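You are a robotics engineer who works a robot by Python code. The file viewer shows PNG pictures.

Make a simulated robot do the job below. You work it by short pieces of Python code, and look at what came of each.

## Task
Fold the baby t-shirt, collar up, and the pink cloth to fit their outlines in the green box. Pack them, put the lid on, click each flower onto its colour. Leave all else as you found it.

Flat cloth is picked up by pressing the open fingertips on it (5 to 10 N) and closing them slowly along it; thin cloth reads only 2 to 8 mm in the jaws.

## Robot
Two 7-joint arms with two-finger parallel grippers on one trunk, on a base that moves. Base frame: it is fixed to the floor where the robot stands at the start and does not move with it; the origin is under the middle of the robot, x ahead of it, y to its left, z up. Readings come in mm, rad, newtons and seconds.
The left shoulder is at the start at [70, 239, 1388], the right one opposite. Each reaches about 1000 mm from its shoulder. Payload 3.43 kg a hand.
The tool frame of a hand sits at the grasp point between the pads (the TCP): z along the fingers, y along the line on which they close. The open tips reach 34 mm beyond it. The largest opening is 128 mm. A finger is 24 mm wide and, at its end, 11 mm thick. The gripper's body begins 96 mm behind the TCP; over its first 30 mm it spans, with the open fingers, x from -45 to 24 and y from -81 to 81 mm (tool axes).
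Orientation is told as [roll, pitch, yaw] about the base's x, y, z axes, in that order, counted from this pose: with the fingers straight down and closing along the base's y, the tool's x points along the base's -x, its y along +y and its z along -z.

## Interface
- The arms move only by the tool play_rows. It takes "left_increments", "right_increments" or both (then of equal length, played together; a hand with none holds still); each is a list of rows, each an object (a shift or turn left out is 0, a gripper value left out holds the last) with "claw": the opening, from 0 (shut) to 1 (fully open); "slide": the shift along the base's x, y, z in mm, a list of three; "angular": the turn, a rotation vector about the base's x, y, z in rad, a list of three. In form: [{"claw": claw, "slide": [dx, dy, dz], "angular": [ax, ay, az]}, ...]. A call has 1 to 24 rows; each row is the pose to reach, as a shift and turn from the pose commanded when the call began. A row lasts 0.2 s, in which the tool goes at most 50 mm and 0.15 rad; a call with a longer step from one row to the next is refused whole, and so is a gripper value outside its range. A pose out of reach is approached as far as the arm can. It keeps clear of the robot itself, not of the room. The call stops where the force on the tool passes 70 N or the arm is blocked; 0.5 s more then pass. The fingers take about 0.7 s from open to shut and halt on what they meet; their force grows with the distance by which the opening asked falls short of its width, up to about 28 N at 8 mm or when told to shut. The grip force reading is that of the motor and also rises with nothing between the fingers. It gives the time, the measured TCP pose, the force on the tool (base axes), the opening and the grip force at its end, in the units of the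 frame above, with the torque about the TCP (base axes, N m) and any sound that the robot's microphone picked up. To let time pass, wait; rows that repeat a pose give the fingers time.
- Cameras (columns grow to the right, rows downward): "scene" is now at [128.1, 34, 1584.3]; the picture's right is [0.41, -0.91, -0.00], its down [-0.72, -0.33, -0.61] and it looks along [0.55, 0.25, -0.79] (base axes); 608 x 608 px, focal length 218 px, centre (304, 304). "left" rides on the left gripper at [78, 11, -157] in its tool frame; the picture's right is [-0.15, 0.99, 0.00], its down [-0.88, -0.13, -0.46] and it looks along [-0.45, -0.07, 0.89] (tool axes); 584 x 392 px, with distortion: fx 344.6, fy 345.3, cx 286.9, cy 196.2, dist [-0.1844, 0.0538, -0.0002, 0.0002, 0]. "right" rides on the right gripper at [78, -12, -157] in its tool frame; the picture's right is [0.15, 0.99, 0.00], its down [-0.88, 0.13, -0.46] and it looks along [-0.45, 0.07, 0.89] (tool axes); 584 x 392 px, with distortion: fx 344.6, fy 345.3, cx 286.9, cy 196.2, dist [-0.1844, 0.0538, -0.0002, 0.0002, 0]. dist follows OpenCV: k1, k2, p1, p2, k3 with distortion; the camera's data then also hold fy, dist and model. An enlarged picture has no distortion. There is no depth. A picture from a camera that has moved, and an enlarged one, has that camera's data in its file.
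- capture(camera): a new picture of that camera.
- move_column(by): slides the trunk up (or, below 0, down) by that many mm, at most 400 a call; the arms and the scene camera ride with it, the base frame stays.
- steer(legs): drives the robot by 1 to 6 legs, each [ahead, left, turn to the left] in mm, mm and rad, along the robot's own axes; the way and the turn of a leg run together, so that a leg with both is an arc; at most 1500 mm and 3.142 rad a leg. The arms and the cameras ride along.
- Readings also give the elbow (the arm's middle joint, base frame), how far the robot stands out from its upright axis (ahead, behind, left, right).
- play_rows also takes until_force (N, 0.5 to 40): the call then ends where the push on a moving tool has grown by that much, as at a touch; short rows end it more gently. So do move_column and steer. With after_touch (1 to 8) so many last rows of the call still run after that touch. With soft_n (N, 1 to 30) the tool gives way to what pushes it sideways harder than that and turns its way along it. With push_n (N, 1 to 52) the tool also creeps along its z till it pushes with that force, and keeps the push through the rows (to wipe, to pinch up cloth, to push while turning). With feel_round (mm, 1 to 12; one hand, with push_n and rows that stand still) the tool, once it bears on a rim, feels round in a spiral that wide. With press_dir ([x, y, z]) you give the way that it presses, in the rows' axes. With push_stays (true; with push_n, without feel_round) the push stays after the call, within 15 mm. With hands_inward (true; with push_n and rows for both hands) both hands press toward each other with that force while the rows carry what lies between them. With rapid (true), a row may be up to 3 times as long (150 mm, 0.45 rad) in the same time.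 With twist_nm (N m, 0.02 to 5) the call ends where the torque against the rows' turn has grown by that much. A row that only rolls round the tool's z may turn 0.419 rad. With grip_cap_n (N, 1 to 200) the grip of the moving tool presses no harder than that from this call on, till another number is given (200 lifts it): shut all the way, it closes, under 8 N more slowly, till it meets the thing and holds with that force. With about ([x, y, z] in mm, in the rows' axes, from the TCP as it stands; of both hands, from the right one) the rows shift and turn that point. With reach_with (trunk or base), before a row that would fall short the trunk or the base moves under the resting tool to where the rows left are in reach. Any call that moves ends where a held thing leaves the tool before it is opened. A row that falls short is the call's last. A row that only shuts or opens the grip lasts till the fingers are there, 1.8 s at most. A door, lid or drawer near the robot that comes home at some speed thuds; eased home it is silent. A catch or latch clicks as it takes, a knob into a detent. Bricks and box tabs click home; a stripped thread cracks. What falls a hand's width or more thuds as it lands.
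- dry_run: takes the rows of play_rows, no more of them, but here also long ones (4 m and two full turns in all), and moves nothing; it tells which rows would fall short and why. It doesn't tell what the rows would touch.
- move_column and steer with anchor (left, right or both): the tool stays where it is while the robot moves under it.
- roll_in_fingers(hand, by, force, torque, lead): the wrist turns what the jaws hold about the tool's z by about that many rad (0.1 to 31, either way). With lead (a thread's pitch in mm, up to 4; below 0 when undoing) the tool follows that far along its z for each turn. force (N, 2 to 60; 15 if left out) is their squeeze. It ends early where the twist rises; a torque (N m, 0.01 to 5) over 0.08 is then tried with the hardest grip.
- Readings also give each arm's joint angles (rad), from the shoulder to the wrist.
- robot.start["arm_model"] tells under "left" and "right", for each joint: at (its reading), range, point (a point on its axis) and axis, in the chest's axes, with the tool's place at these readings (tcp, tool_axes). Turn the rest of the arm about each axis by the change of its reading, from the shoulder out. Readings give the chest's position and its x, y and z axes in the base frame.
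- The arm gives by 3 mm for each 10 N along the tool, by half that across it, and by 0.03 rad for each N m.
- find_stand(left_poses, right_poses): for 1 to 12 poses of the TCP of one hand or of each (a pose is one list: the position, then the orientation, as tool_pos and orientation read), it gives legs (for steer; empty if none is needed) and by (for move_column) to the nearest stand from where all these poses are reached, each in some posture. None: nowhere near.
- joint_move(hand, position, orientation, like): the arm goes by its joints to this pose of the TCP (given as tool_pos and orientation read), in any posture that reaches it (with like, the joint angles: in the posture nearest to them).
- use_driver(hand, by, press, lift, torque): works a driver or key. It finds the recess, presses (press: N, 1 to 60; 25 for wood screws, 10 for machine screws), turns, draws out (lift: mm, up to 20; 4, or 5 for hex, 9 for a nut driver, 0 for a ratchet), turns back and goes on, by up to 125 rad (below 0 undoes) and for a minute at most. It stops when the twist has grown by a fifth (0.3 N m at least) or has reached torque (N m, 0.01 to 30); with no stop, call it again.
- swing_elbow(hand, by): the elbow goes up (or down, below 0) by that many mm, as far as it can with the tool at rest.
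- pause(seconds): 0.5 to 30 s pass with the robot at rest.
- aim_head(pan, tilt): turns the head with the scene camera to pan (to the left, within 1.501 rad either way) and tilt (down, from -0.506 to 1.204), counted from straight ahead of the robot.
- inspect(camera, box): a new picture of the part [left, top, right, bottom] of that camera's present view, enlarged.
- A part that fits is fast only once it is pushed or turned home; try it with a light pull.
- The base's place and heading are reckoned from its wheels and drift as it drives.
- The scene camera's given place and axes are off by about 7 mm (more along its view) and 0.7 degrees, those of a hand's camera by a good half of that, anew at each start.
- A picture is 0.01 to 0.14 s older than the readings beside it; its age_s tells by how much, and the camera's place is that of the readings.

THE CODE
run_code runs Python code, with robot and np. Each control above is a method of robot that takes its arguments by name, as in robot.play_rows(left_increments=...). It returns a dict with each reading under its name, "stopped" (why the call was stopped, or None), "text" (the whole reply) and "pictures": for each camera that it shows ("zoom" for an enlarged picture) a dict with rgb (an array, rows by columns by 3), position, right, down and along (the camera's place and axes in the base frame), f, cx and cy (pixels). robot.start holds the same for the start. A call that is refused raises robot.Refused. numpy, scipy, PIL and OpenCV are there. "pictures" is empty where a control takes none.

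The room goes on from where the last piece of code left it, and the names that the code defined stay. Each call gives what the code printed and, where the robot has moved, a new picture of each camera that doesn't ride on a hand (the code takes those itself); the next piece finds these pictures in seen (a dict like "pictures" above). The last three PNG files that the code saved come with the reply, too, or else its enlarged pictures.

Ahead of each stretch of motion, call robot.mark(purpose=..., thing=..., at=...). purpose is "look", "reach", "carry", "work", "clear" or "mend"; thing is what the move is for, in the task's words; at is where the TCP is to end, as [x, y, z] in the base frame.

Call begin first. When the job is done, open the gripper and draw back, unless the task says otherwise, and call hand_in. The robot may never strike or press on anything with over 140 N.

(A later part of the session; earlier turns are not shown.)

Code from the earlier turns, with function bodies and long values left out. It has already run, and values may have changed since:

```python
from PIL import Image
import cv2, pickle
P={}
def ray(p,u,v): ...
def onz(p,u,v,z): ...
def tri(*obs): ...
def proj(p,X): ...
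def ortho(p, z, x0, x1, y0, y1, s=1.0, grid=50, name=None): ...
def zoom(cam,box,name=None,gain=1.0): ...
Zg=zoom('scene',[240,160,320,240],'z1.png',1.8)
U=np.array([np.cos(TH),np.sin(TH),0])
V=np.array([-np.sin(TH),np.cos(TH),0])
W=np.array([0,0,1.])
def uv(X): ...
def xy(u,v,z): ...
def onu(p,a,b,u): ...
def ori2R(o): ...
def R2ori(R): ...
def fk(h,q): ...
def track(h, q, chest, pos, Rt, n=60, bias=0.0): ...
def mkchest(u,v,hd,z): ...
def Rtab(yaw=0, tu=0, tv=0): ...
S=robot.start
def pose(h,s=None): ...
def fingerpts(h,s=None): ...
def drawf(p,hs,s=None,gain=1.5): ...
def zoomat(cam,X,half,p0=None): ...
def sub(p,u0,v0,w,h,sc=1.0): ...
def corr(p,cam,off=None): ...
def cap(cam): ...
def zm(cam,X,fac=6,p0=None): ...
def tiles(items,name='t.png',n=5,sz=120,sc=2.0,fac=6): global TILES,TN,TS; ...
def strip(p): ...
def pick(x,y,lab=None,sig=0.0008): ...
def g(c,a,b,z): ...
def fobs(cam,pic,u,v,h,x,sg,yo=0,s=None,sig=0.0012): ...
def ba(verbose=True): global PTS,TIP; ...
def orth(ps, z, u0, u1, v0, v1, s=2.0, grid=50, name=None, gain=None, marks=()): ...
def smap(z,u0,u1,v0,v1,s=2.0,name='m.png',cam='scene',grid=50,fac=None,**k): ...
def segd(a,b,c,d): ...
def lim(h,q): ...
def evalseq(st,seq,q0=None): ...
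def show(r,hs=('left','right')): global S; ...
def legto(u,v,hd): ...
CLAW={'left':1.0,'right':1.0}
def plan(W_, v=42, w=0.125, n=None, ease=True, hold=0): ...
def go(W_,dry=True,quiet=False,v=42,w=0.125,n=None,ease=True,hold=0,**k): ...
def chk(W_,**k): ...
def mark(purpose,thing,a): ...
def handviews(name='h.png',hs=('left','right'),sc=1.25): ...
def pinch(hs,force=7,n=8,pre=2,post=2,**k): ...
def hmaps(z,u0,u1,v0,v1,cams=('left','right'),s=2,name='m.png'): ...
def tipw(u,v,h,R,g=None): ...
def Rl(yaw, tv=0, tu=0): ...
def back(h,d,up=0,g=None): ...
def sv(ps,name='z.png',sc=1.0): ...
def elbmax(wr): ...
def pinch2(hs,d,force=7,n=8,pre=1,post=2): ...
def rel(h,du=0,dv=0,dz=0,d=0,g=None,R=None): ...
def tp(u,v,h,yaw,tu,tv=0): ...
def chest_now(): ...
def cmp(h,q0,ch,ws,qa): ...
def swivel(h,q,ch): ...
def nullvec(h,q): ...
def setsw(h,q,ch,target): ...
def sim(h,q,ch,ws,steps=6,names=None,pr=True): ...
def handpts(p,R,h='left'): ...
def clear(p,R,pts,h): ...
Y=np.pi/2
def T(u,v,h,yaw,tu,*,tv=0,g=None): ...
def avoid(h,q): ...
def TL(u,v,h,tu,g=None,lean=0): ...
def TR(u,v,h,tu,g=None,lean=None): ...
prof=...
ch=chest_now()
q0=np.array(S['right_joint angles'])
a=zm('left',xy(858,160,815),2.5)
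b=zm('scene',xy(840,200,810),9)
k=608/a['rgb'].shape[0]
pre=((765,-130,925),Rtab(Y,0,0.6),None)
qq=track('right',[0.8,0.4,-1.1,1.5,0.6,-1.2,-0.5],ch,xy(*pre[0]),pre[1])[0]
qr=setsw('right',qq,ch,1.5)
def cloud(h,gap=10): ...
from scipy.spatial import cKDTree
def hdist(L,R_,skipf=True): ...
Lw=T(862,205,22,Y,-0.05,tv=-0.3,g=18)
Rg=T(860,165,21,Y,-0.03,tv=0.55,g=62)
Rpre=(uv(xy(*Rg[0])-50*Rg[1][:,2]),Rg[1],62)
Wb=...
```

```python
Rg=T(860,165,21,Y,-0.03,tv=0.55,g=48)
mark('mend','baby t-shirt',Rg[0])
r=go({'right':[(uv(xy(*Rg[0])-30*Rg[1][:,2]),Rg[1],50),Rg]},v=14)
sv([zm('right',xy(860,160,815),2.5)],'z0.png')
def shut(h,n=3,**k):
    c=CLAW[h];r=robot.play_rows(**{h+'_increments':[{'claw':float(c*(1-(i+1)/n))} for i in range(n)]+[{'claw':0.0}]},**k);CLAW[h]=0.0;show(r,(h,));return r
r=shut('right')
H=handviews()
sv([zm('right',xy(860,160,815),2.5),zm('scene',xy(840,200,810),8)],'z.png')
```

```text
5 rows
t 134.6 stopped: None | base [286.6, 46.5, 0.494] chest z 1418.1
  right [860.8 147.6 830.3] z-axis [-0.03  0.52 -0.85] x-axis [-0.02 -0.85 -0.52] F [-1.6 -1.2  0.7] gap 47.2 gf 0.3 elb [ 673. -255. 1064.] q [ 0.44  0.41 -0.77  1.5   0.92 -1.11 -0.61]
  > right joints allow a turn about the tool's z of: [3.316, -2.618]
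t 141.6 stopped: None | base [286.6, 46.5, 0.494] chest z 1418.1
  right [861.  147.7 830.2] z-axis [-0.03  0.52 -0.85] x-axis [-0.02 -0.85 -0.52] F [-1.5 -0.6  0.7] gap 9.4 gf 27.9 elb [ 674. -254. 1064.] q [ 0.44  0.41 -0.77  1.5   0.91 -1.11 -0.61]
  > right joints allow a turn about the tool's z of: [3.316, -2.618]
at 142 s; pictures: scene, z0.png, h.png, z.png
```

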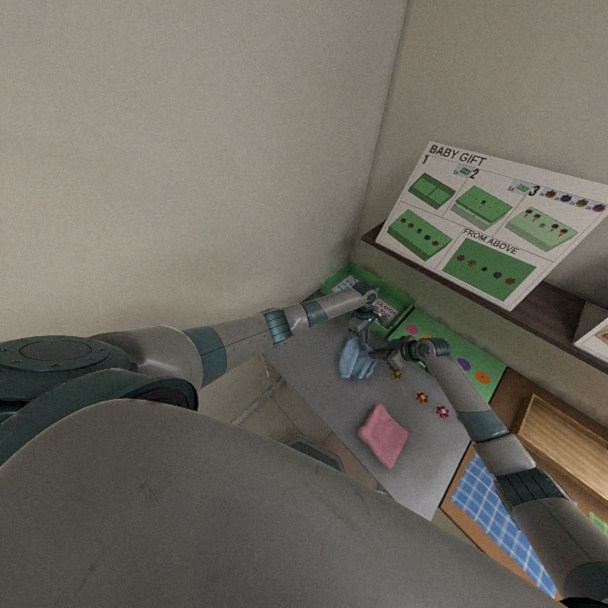

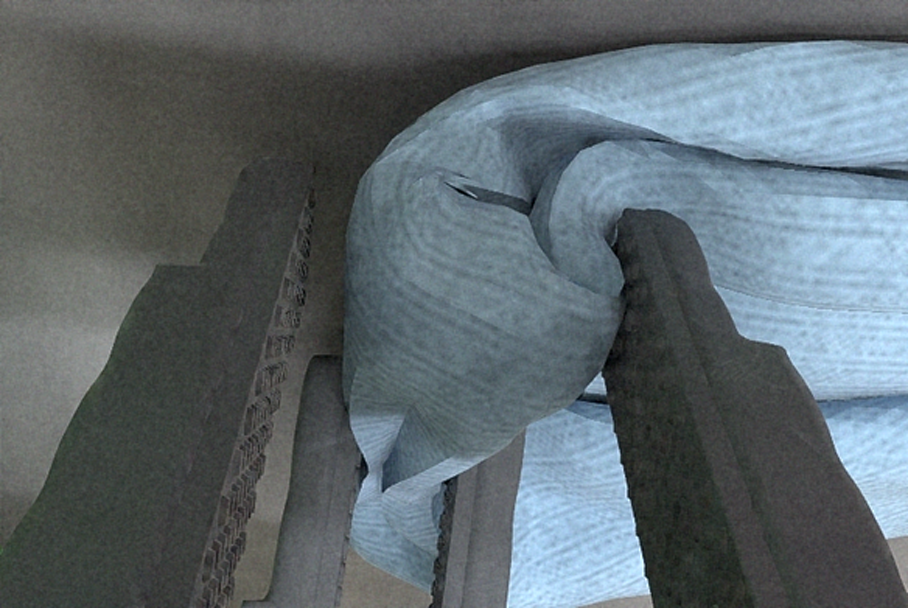

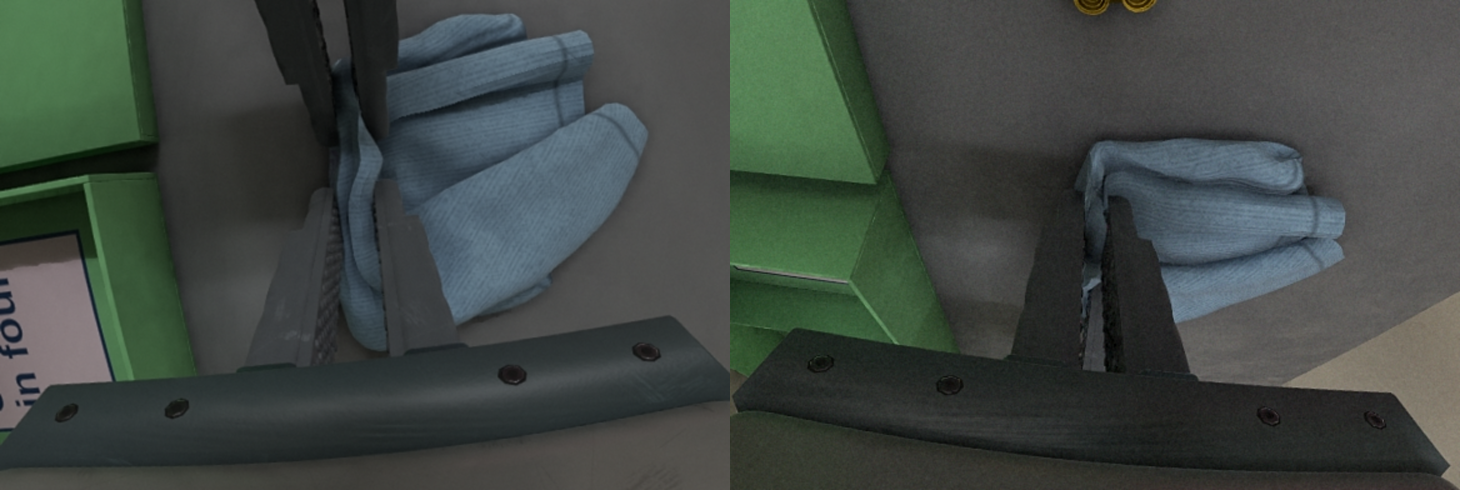

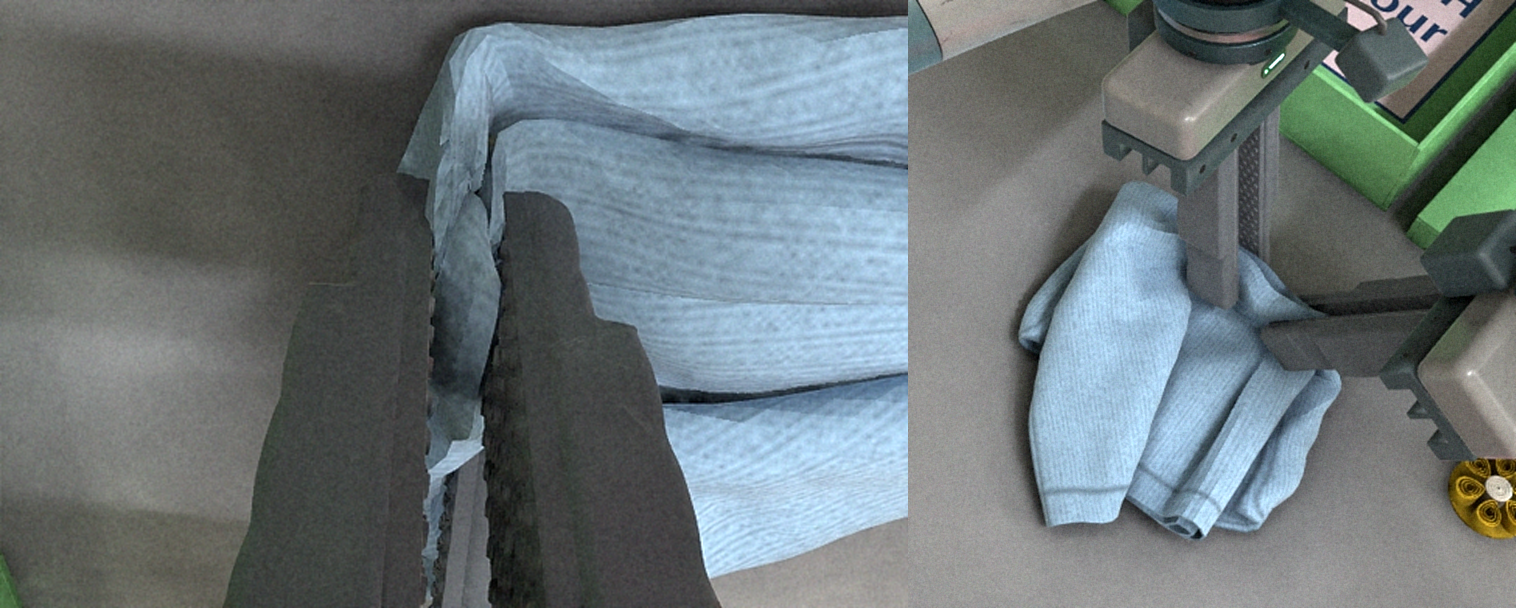

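```python
Wl={'left':[T(860,212,38,Y,-0.05,tv=-0.3,g=26),T(858,232,62,Y,-0.03,tv=-0.3,g=40),T(856,268,66,Y,0,tv=-0.3,g=54)]}
mark('mend','baby t-shirt',Wl['left'][-1][0])
r=go(Wl,v=18)
H=handviews()
a=zm('left',xy(840,235,810),2);b=zm('scene',xy(830,230,810),9)
sv([a,b],'z.png')
hmaps(810,680,940,100,320,cams=('left','scene'),name='m2.png',s=3);
```

```text
6 rows
t 144.3 stopped: None | base [286.6, 46.6, 0.494] chest z 1418.1
  left [856.6 278.1 878.9] z-axis [-0.   -0.3  -0.95] x-axis [ 0.   -0.95  0.3 ] F [-1.3  0.1  0.4] gap 54.2 gf 0.1 elb [ 523.  422. 1114.] q [ 0.72  0.19 -0.82  1.21  0.91 -1.54  1.85]
  > left joints allow a turn about the tool's z of: [4.887, -1.571]
at 144 s; pictures: scene, h.png, z.png, m2.png
```

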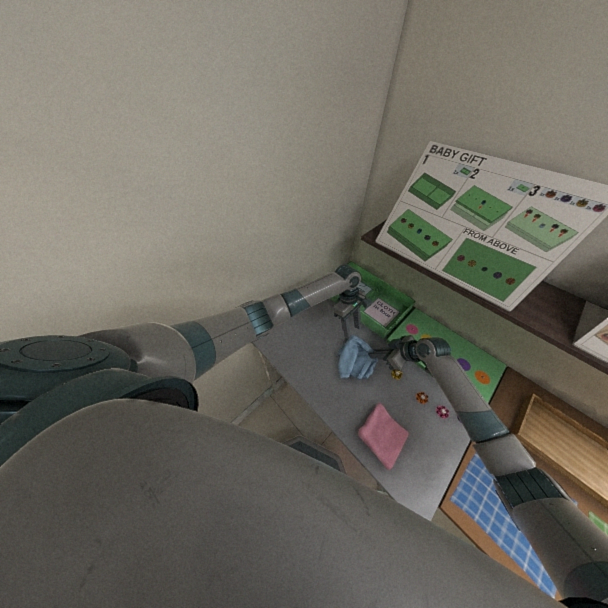

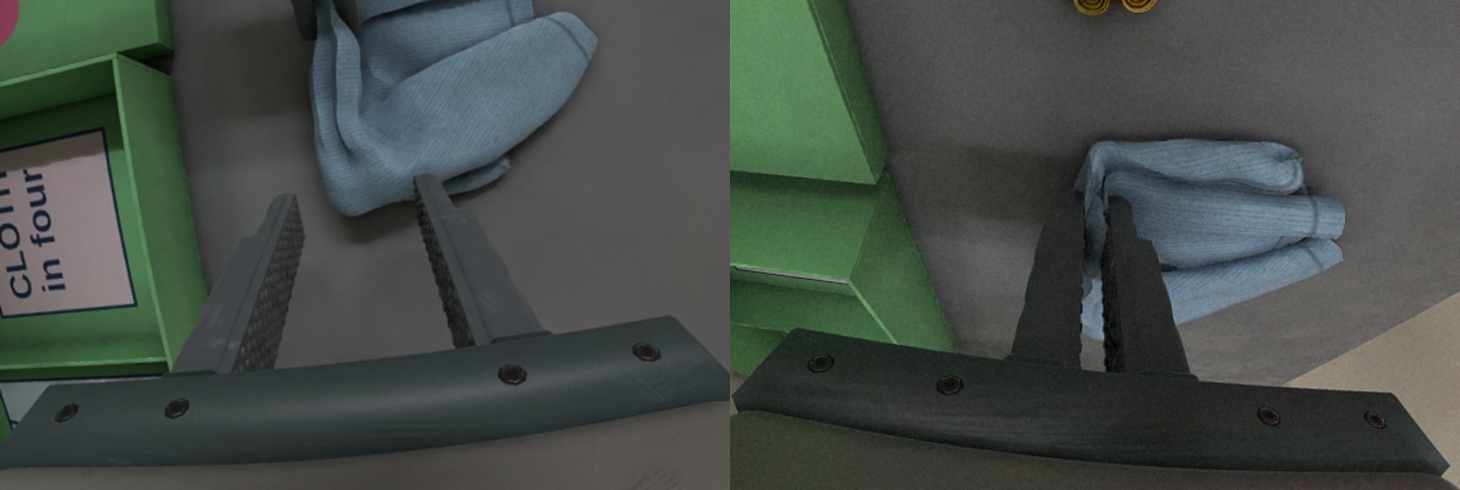

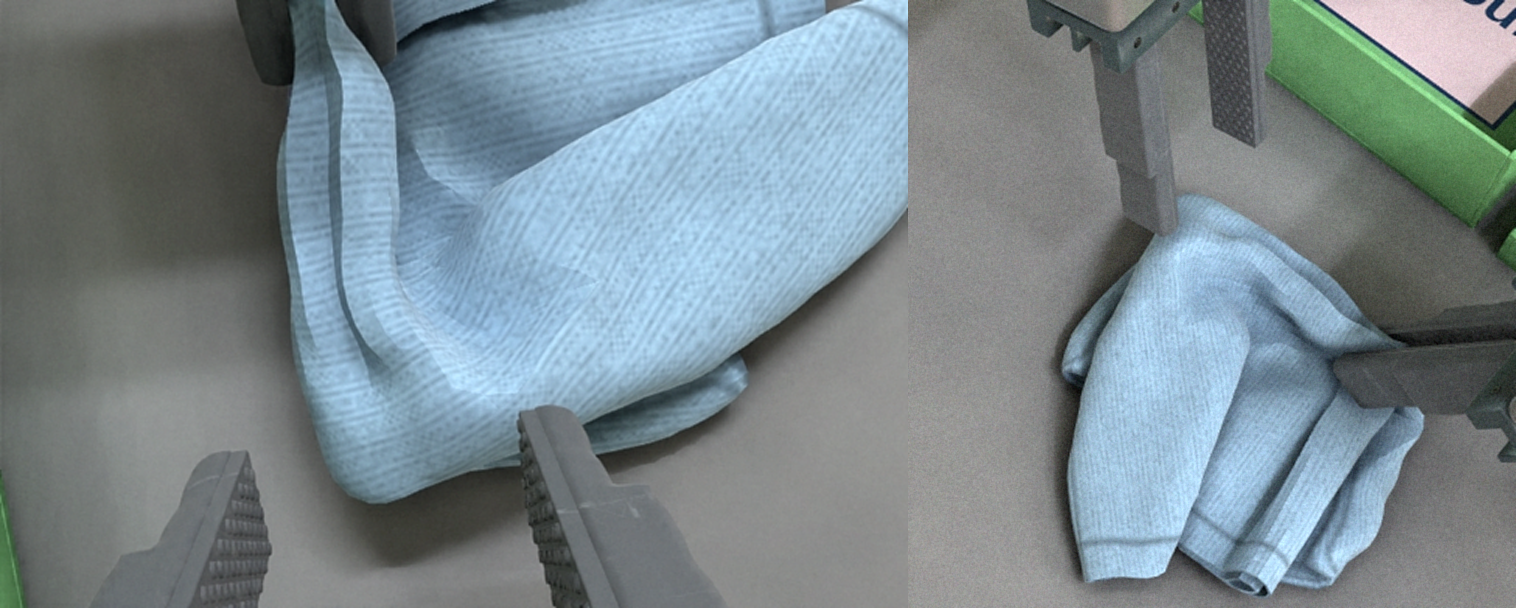

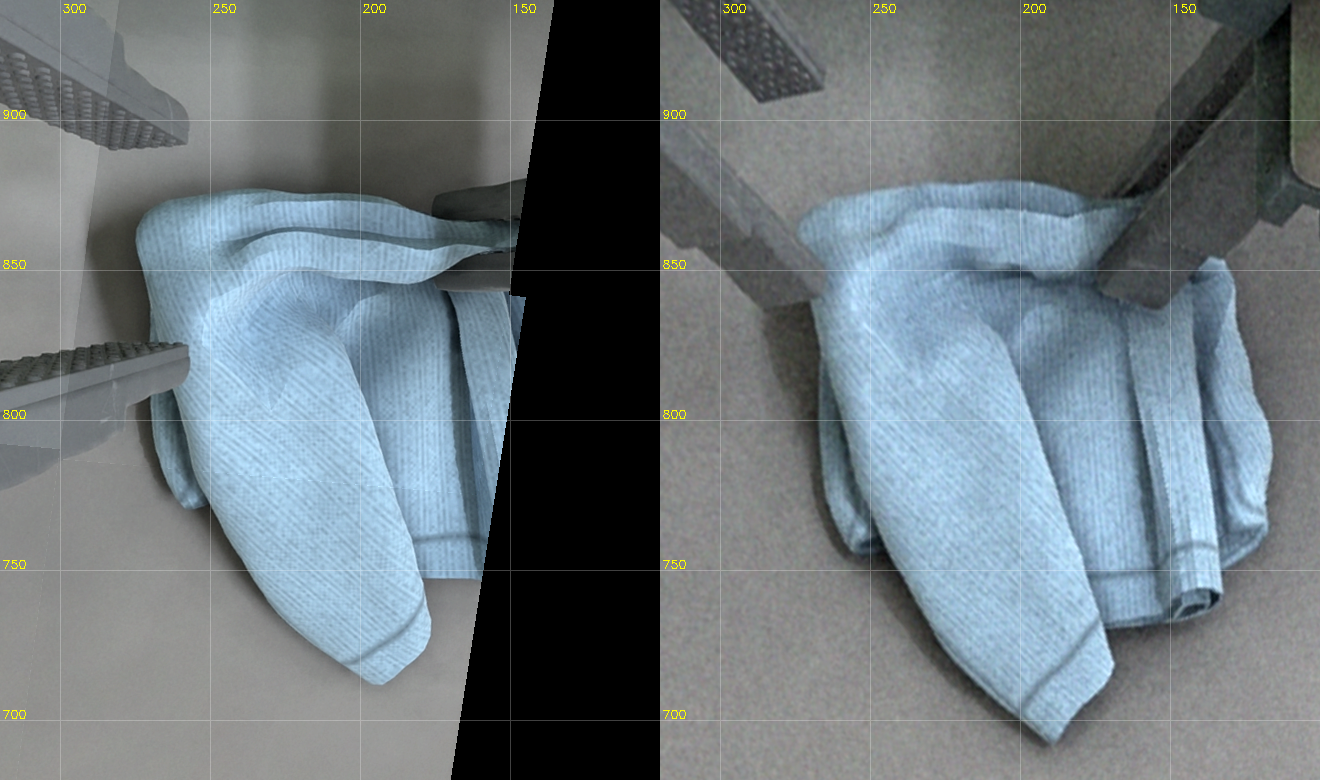

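```python
Lg=T(853,251,15,Y,-0.03,tv=-0.3,g=54)
mark('mend','baby t-shirt',Lg[0])
r=go({'left':[Lg]},v=14)
sv([zm('left',xy(850,235,810),2)],'z0.png')
r=robot.play_rows(left_increments=[{'claw':c/128,'slide':xy(d,0,0).tolist()} for c,d in [(44,1),(34,2),(24,3),(14,4),(0,5),(0,5),(0,5)]]);CLAW['left']=0;show(r,('left',))
H=handviews()
a=zm('left',xy(840,235,810),2);b=zm('scene',xy(830,230,810),9)
sv([a,b],'z.png')
```

```text
5 rows
t 145.7 stopped: None | base [286.6, 46.6, 0.494] chest z 1418.1
  left [853.7 261.  827.5] z-axis [-0.03 -0.29 -0.96] x-axis [ 0.01 -0.96  0.29] F [-1.8  1.1  2. ] gap 54.2 gf 0.0 elb [ 529.  394. 1105.] q [ 0.7   0.13 -0.84  1.05  0.87 -1.46  1.8 ]
  > left joints allow a turn about the tool's z of: [4.887, -1.571]
t 147.2 stopped: None | base [286.6, 46.5, 0.494] chest z 1418.1
  left [858.2 260.7 827.6] z-axis [-0.03 -0.29 -0.96] x-axis [ 0.01 -0.96  0.29] F [-2.9  0.5  3.2] gap 8.8 gf 11.7 elb [ 534.  392. 1108.] q [ 0.71  0.12 -0.84  1.03  0.87 -1.46  1.79]
  > left joints allow a turn about the tool's z of: [4.887, -1.571]
at 147 s; pictures: scene, z0.png, h.png, z.png
```

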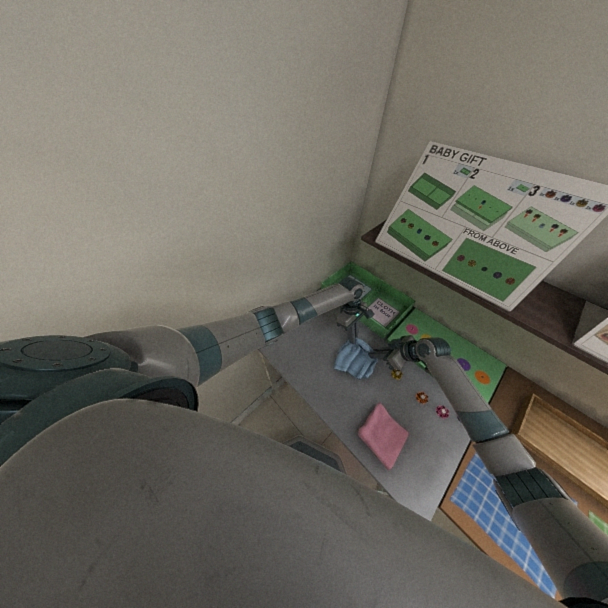

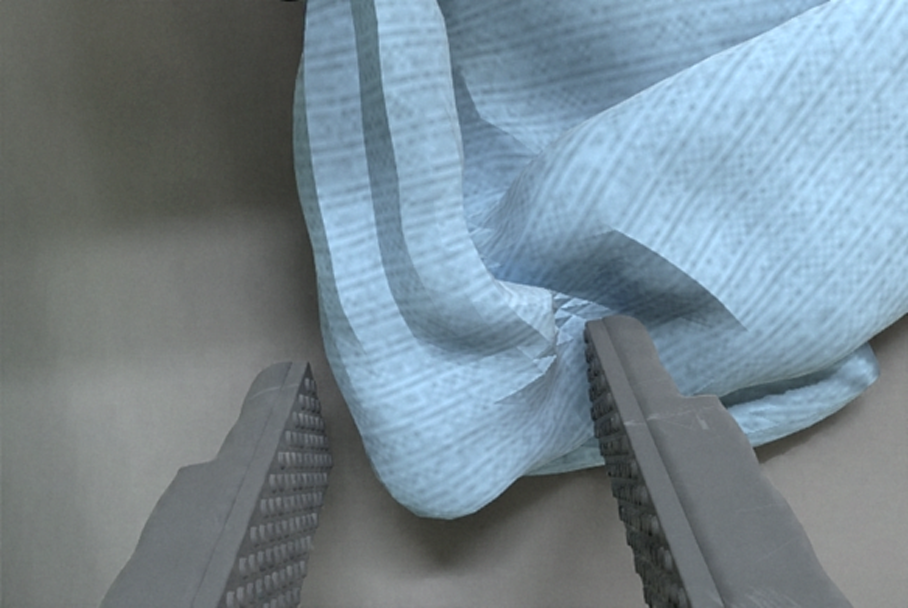

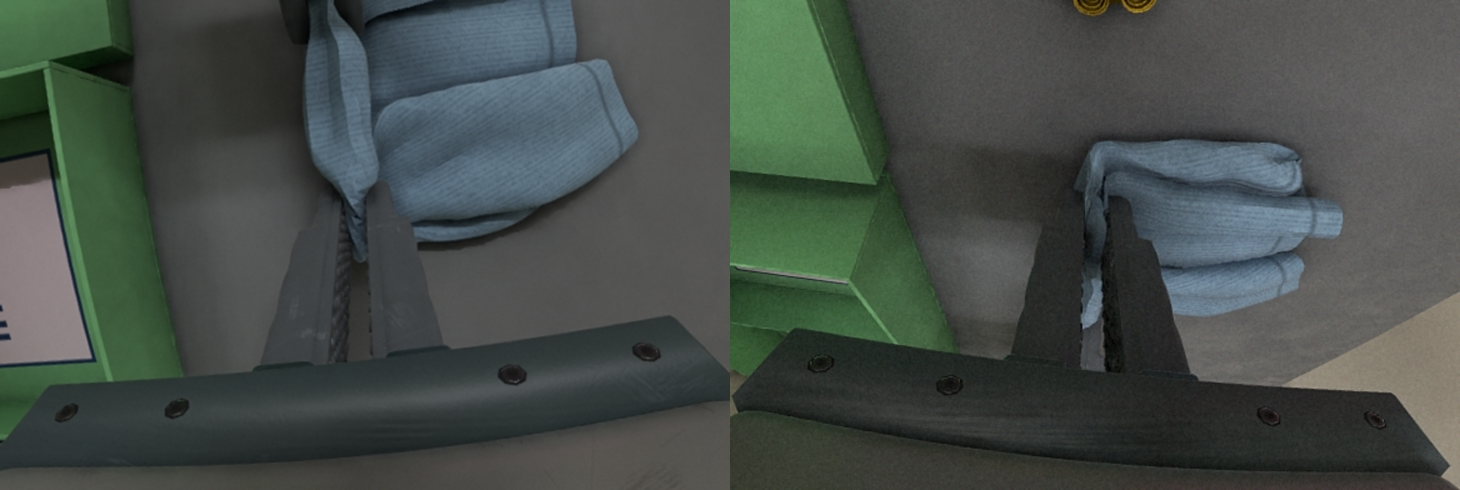

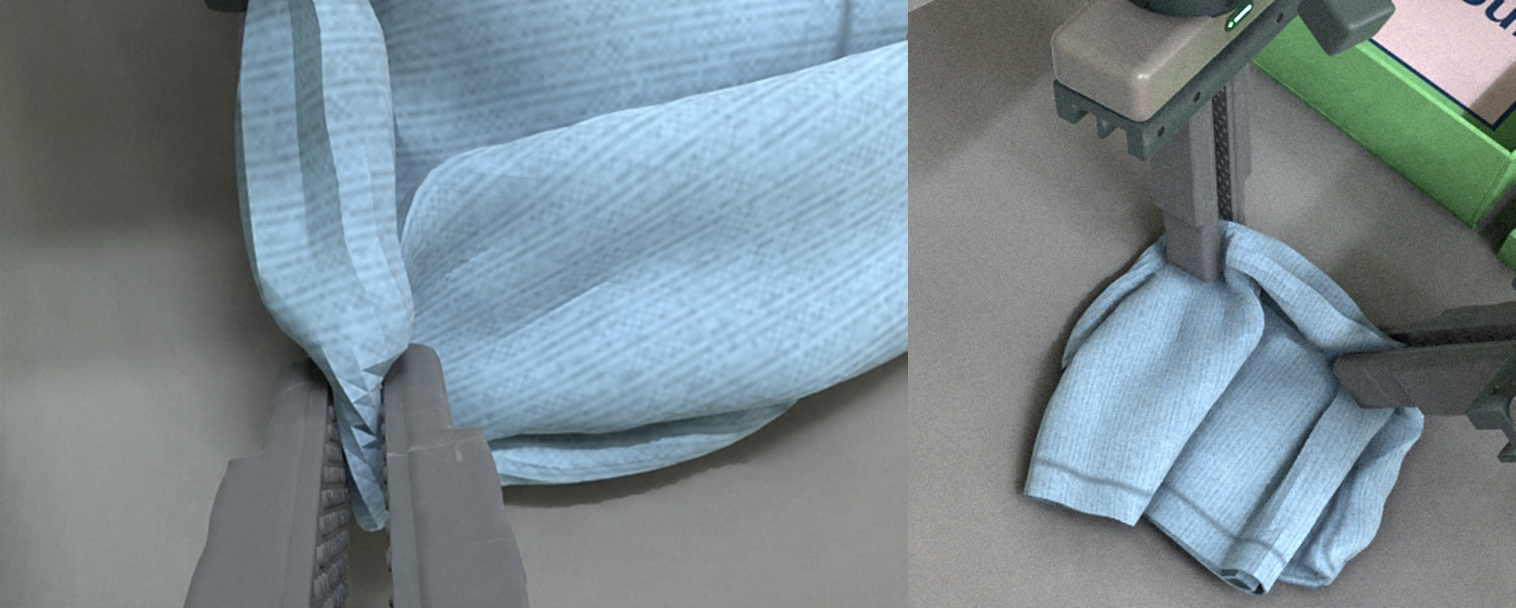

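```python
prof1=[(852,45,0.0,0.1),(830,90,0.1,0.5),(805,135,0.2,0.85),(790,170,0.28,1.0)]
Wb={'left':[T(u_,251+8*k_,h_-5+3*k_,Y,t,tv=-0.3+0.25*k_) for u_,h_,t,k_ in prof1],'right':[T(u_+2*(1-k_),165-2*k_,h_,Y,t,tv=0.55-0.05*k_) for u_,h_,t,k_ in prof1]}
print([hdist(a_,b_) for a_,b_ in zip(Wb['left'],Wb['right'])])
sim('left',S['left_joint angles'],chest_now(),Wb['left']);sim('right',S['right_joint angles'],chest_now(),Wb['right'])
chk(Wb,v=18)
mark('mend','baby t-shirt',Wb['left'][-1][0])
r=go(Wb,v=18)
H=handviews()
a=zm('right',xy(790,190,890),1.8);b=zm('scene',xy(790,210,890),7)
sv([a,b],'z.png')
```

```text
[83, 65, 49, 42]
0       e0/0.00 (6, 0.51) sw 0.70 elb [ 524.  404. 1105.] maxv 404 wr [ 852.  325. 1080.] shelf 98 wall 114 [ 0.7   0.15 -0.84  1.16  0.86 -1.5   1.85]
1       e0/0.00 (6, 0.42) sw 0.73 elb [ 493.  431. 1096.] maxv 431 wr [ 804.  302. 1131.] shelf 104 wall 87 [ 0.65  0.24 -0.87  1.49  0.75 -1.59  2.03]
2       e0/0.00 (6, 0.33) sw 0.75 elb [ 471.  451. 1092.] maxv 451 wr [ 752.  281. 1176.] shelf 134 wall 67 [ 0.62  0.31 -0.89  1.76  0.65 -1.68  2.16]
3       e0/0.00 (6, 0.27) sw 0.75 elb [ 460.  463. 1093.] maxv 463 wr [ 716.  272. 1207.] shelf 161 wall 55 [ 0.61  0.34 -0.9   1.93  0.6  -1.74  2.23]
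0       e0/0.00 (2, 0.82) sw 0.79 elb [ 675. -262. 1065.] maxv -257 wr [ 854.   25. 1056.] shelf 106 wall 447 [ 0.44  0.42 -0.77  1.58  0.87 -1.15 -0.56]
1       e0/0.00 (4, 0.71) sw 0.78 elb [ 668. -277. 1065.] maxv -265 wr [ 808.   29. 1103.] shelf 109 wall 445 [ 0.41  0.45 -0.79  1.81  0.72 -1.24 -0.41]
2       e0/0.00 (4, 0.5) sw 0.76 elb [ 663. -281. 1062.] maxv -279 wr [ 758.   32. 1146.] shelf 133 wall 444 [ 0.4   0.46 -0.81  2.01  0.58 -1.36 -0.29]
3       e0/0.00 (4, 0.37) sw 0.74 elb [ 663. -278. 1062.] maxv -278 wr [ 724.   34. 1178.] shelf 161 wall 443 [ 0.4   0.45 -0.84  2.14  0.48 -1.46 -0.23]
11 rows every row is in reach
11 rows
t 150.2 stopped: None | base [286.6, 46.5, 0.494] chest z 1417.4
  left [781.  261.  980.6] z-axis [ 0.28 -0.05 -0.96] x-axis [-0.02 -1.    0.05] F [-0.2 -0.8 -1.3] gap 8.0 gf 10.8 elb [ 461.  468. 1095.] q [ 0.62  0.35 -0.92  1.94  0.61 -1.74  2.25]
  right [781.6 146.8 978.5] z-axis [ 0.24  0.48 -0.84] x-axis [ 0.13 -0.88 -0.46] F [-0.5  0.9 -0.5] gap 9.4 gf 28.2 elb [ 660. -278. 1060.] q [ 0.39  0.45 -0.83  2.15  0.47 -1.47 -0.24]
  > left joints allow a turn about the tool's z of: [6.283, -1.396]
  > right joints allow a turn about the tool's z of: [2.094, -4.363]
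at 151 s; pictures: scene, h.png, z.png
```

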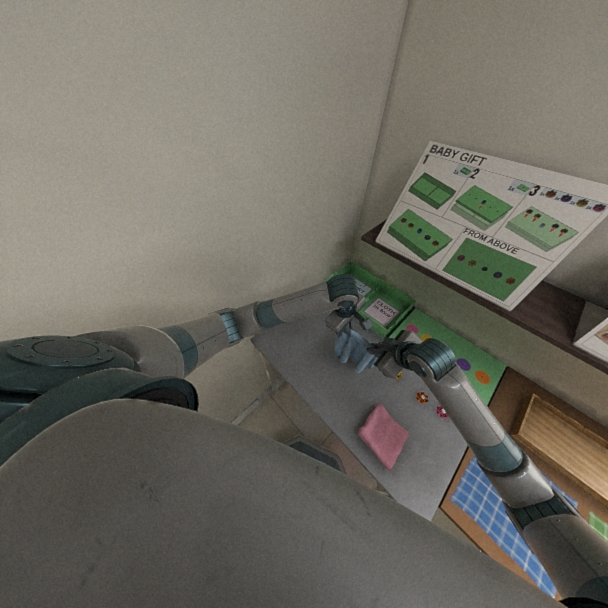

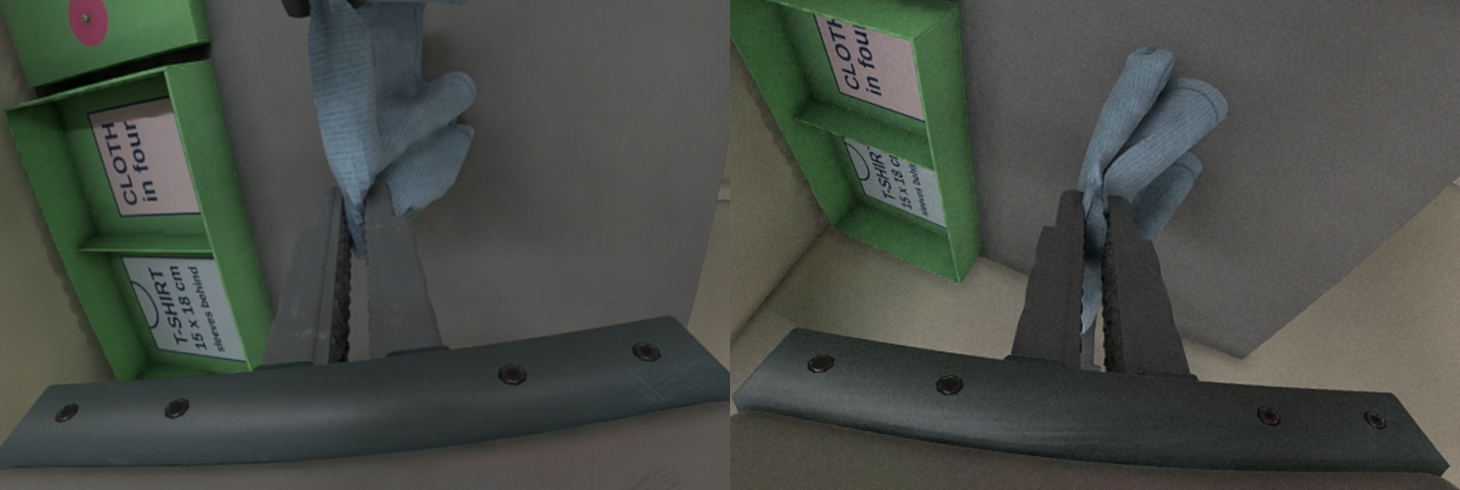

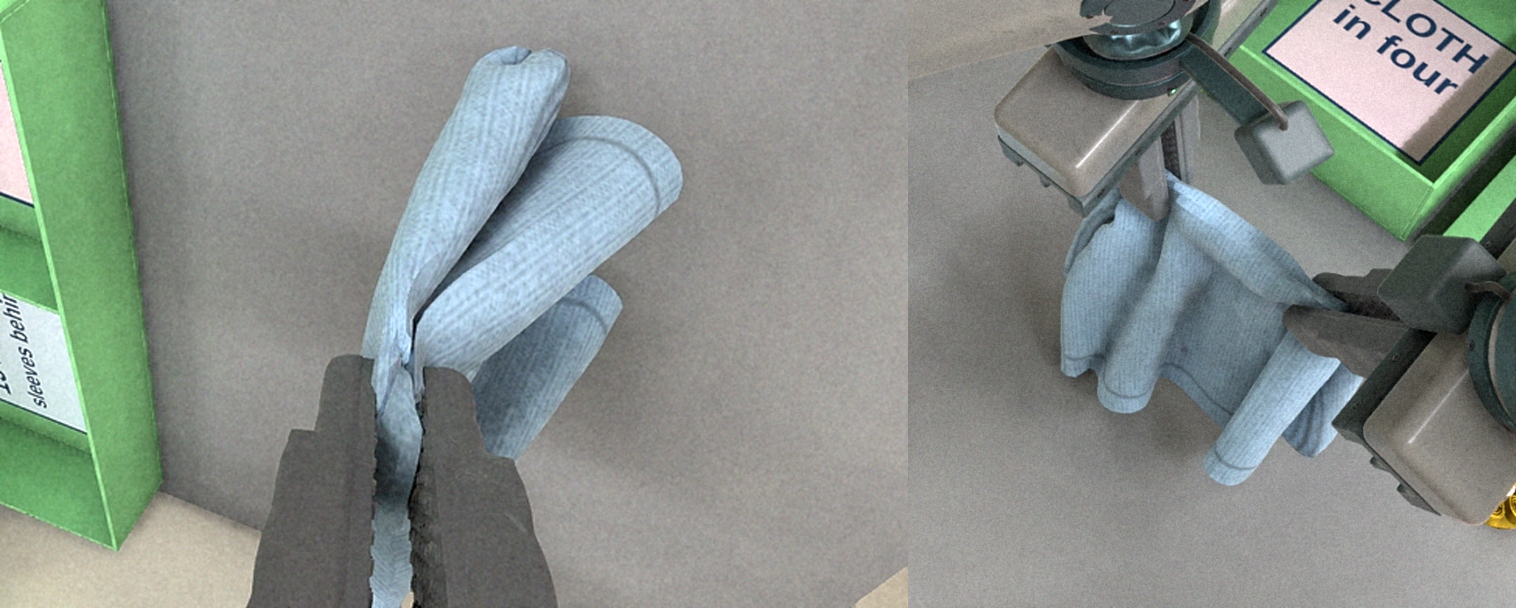

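```python
k=608/a['rgb'].shape[0];lp=H[0]
for nm_,obs in [('hemRtube',[(a,672/k,170/k),(b,1228-908,484)]),('shoulderR',[(a,530/k,50/k),(b,1312-908,456)]),('hemLtube',[(a,605/k,290/k),(b,1122-908,412)]),('hemLtube2',[(lp,470/1.25,85/1.25),(b,1122-908,412)]),('hemL',[(lp,470/1.25,128/1.25),(b,1070-908,375)])]:
    X,e=tri(*obs);print(nm_,uv(X),e)
def planeu(ps,u,v0,v1,z0,z1,s=3):
    vs=v1-(np.arange(int((v1-v0)*s))+.5)/s;zs=z1-(np.arange(int((z1-z0)*s))+.5)/s
    Z_,B=np.meshgrid(zs,vs,indexing='ij');X=u*U+B[...,None]*V+Z_[...,None]*W
    q=proj(ps,X).astype(np.float32);im=cv2.remap(ps['rgb'],q[...,0]-.5,q[...,1]-.5,cv2.INTER_CUBIC)
    im=np.clip(im*1.6,0,255).astype(np.uint8)
    for y in range(int(np.ceil(v0/50))*50,v1,50):cv2.line(im,(int((v1-y)*s),0),(int((v1-y)*s),im.shape[0]),(255,255,255),1);cv2.putText(im,str(y),(int((v1-y)*s)+2,12),0,0.4,(255,255,0),1)
    for z in range(int(np.ceil(z0/50))*50,z1,50):cv2.line(im,(0,int((z1-z)*s)),(im.shape[1],int((z1-z)*s)),(255,255,255),1);cv2.putText(im,str(z),(2,int((z1-z)*s)-2),0,0.4,(255,255,0),1)
    return im
Image.fromarray(planeu(b,785,90,320,740,1010)).save('z.png')
hmaps(783,930,1230,150,600,cams=('left','scene'),name='m2.png',s=1.6);
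```

```text
hemRtube [742.52 151.36 838.53] [1.2, 1.2]
shoulderR [790.36 131.12 834.44] [3.6, 3.6]
hemLtube [743.56 218.24 816.93] [1.6, 1.6]
hemLtube2 [742.33 218.64 815.91] [1.3, 1.3]
hemL [744.86 253.39 801.44] [1.0, 1.0]
at 151 s; pictures: z.png, m2.png
```

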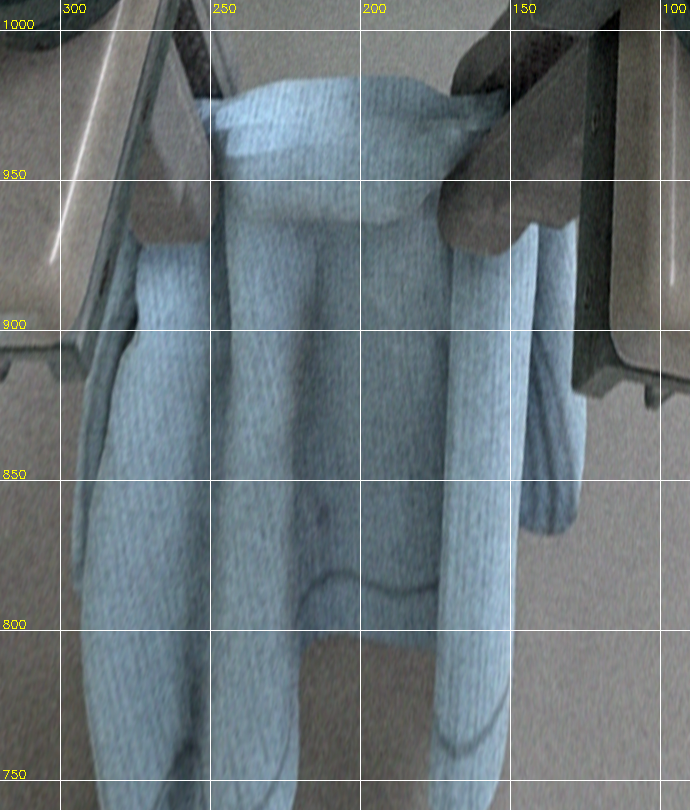

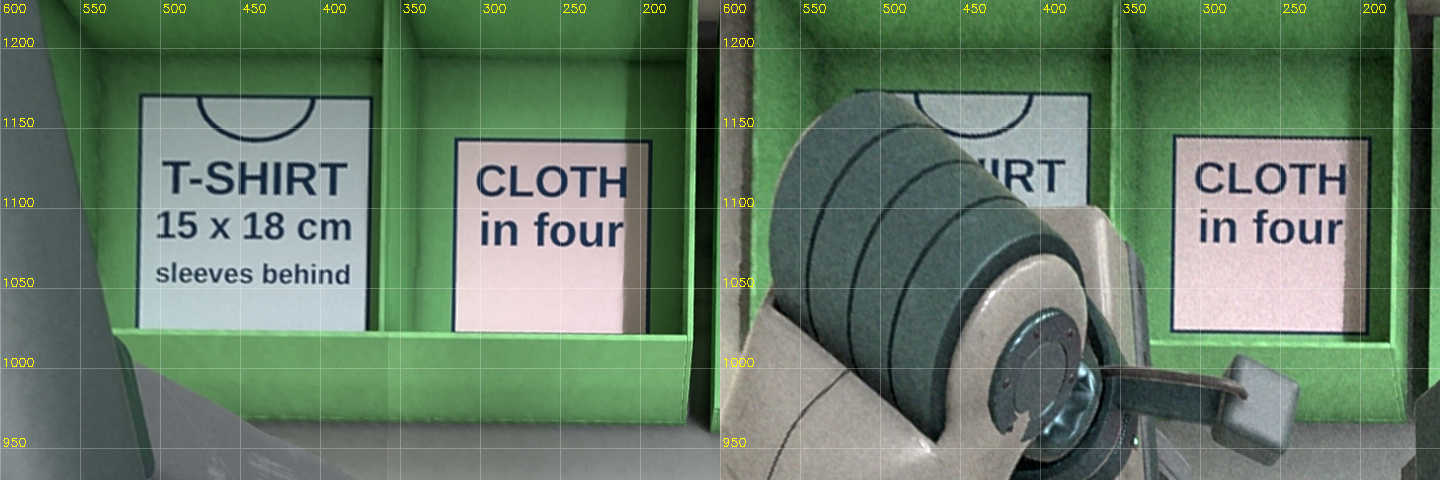

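```python
pl=corr(P['left'],'left');pr=corr(P['right'],'right')
print('baseboard foot (start frame)',uv(onz(pl,724/2,2/2,0)),uv(onz(pl,751/2,160/2,0)),uv(onz(pr,1103/2,2/2,0)),uv(onz(pr,1046/2,245/2,0)))
sv([sub(pl,340,0,80,80,8),sub(pr,510,40,74,74,8)],'z0.png')
c1=zm('scene',xy(1010,430,1140),6);c2=zm('scene',xy(1010,-100,1140),4);c3=zm('scene',xy(480,575,0),6)
sv([c1,c2],'z.png')
sv([c3,zm('scene',xy(560,570,780),6)],'z2.png')
print(uv(c1['position']))
```

```text
baseboard foot (start frame) [445.4  570.02   0.  ] [689.23 566.04   0.  ] [307.96 561.33   0.  ] [700.55 574.45   0.  ]
[ 397.45   86.5  1613.4 ]
at 151 s; pictures: z0.png, z.png, z2.png
```

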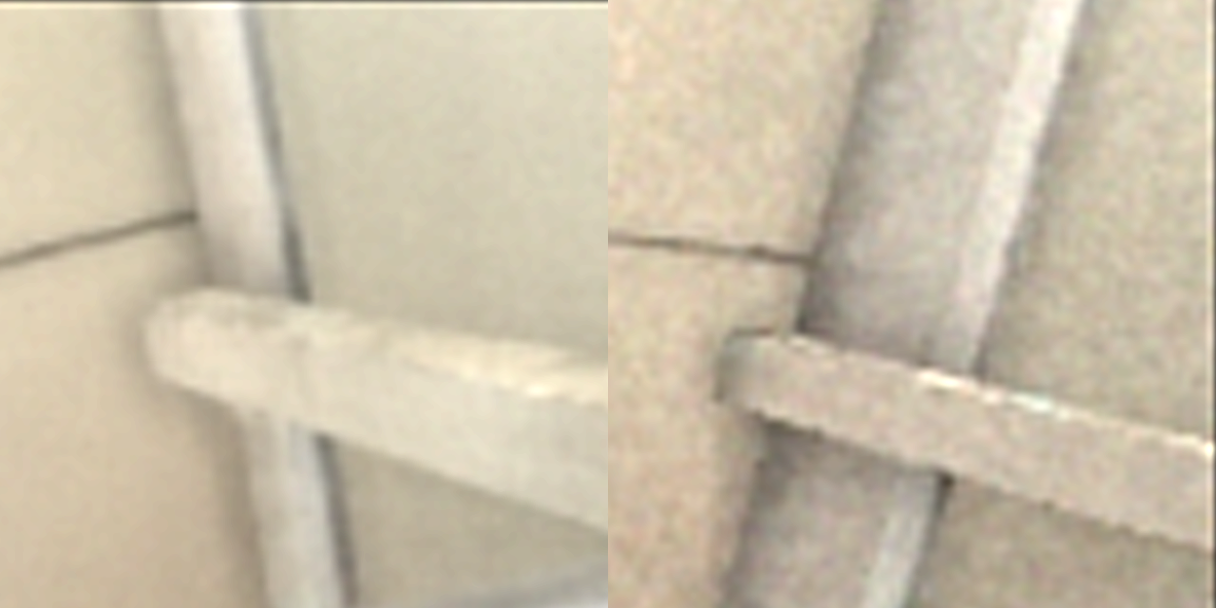

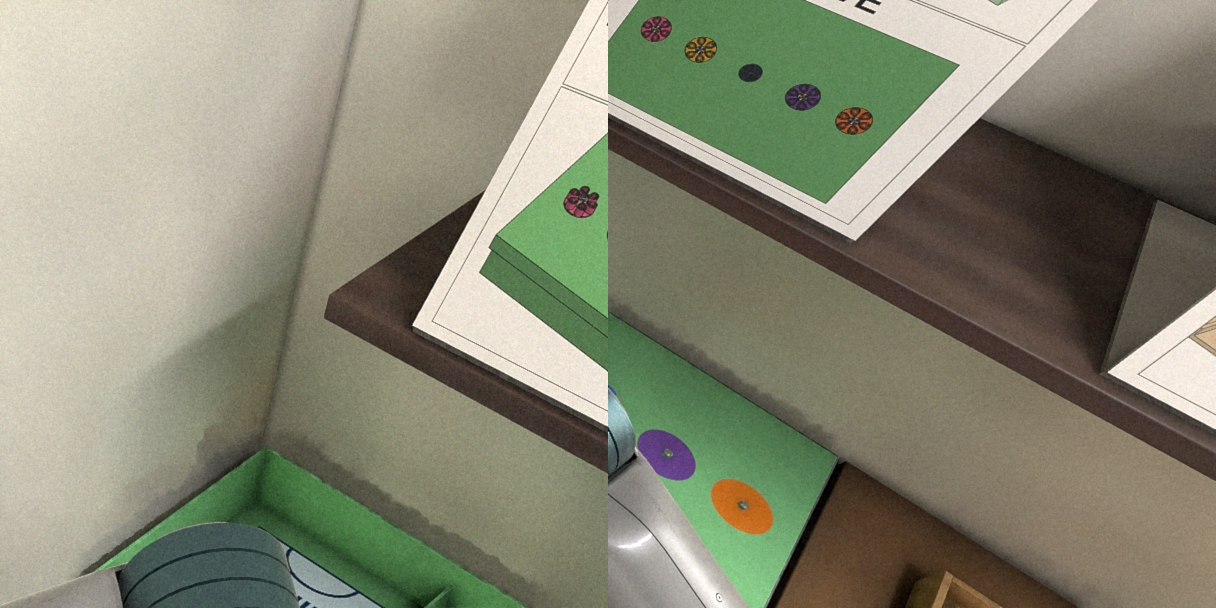

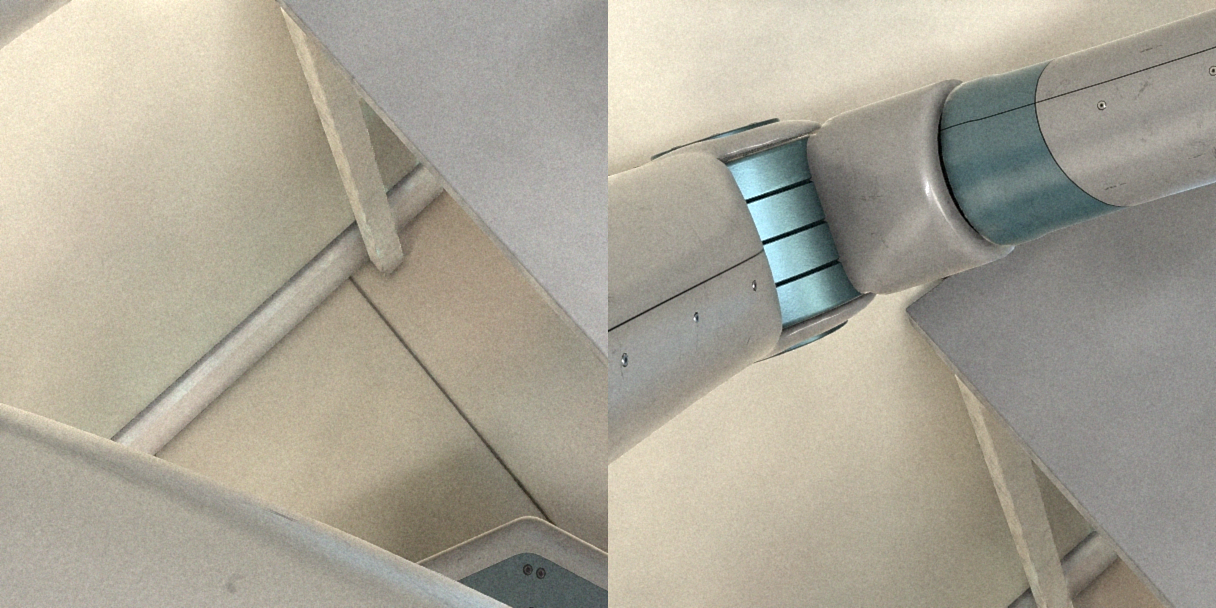

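```python
print('baseboard foot now',uv(onz(c3,350,277,0)),uv(onz(c3,158,455,0)))
print('brown table far corner',uv(onz(c2,846-608,462,775)),'lid far right top',uv(onz(c2,838-608,458,805)))
for uw in (1195,1203,1212):
    b_=onu(c2,1070-608,163,uw);f=onz(c2,960-608,308,b_[2]);fb=onu(c2,952-608,327,f@U)
    l=onz(c1,329,297,b_[2]);lb=onu(c1,325,319,l@U)
    print(uw,uv(b_),'front',uv(f),uv(fb),'left',uv(l),uv(lb),'corner',uv(onu(c1,300,262,uw)))
g0=corr(Zg,'scene');g0['position']=g0['position']+xy(8,-12,0)
print(uv(tri((g0,251,223),(c1,329,297))[0]),uv(tri((g0,252,251),(c1,325,319))[0]),uv(tri((g0,234,496),(c1,267,448))[0]))
```

```text
baseboard foot now [537.26 560.98   0.  ] [270.67 562.88   0.  ]
brown table far corner [1222.12 -248.57  775.  ] lid far right top [1191.53 -229.9   805.  ]
1195 [1195.   -137.78 1160.04] front [1002.04 -113.62 1160.04] [1002.04 -120.12 1145.24] left [ 999.94  409.41 1160.04] [ 999.94  408.48 1145.43] corner [1195.    545.37 1028.9 ]
1203 [1203.   -140.03 1155.49] front [1008.1  -115.63 1155.49] [1008.1  -122.2  1140.54] left [1005.98  412.65 1155.49] [1005.98  411.71 1140.74] corner [1203.    549.98 1023.04]
1212 [1212.   -142.56 1150.38] front [1014.92 -117.88 1150.38] [1014.92 -124.53 1135.26] left [1012.78  416.29 1150.38] [1012.78  415.34 1135.46] corner [1212.    555.15 1016.44]
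[1017.66  418.17 1146.71] [1020.55  419.75 1129.42] [1206.12  544.58  836.99]
at 151 s; pictures: none, as the robot has not moved
```

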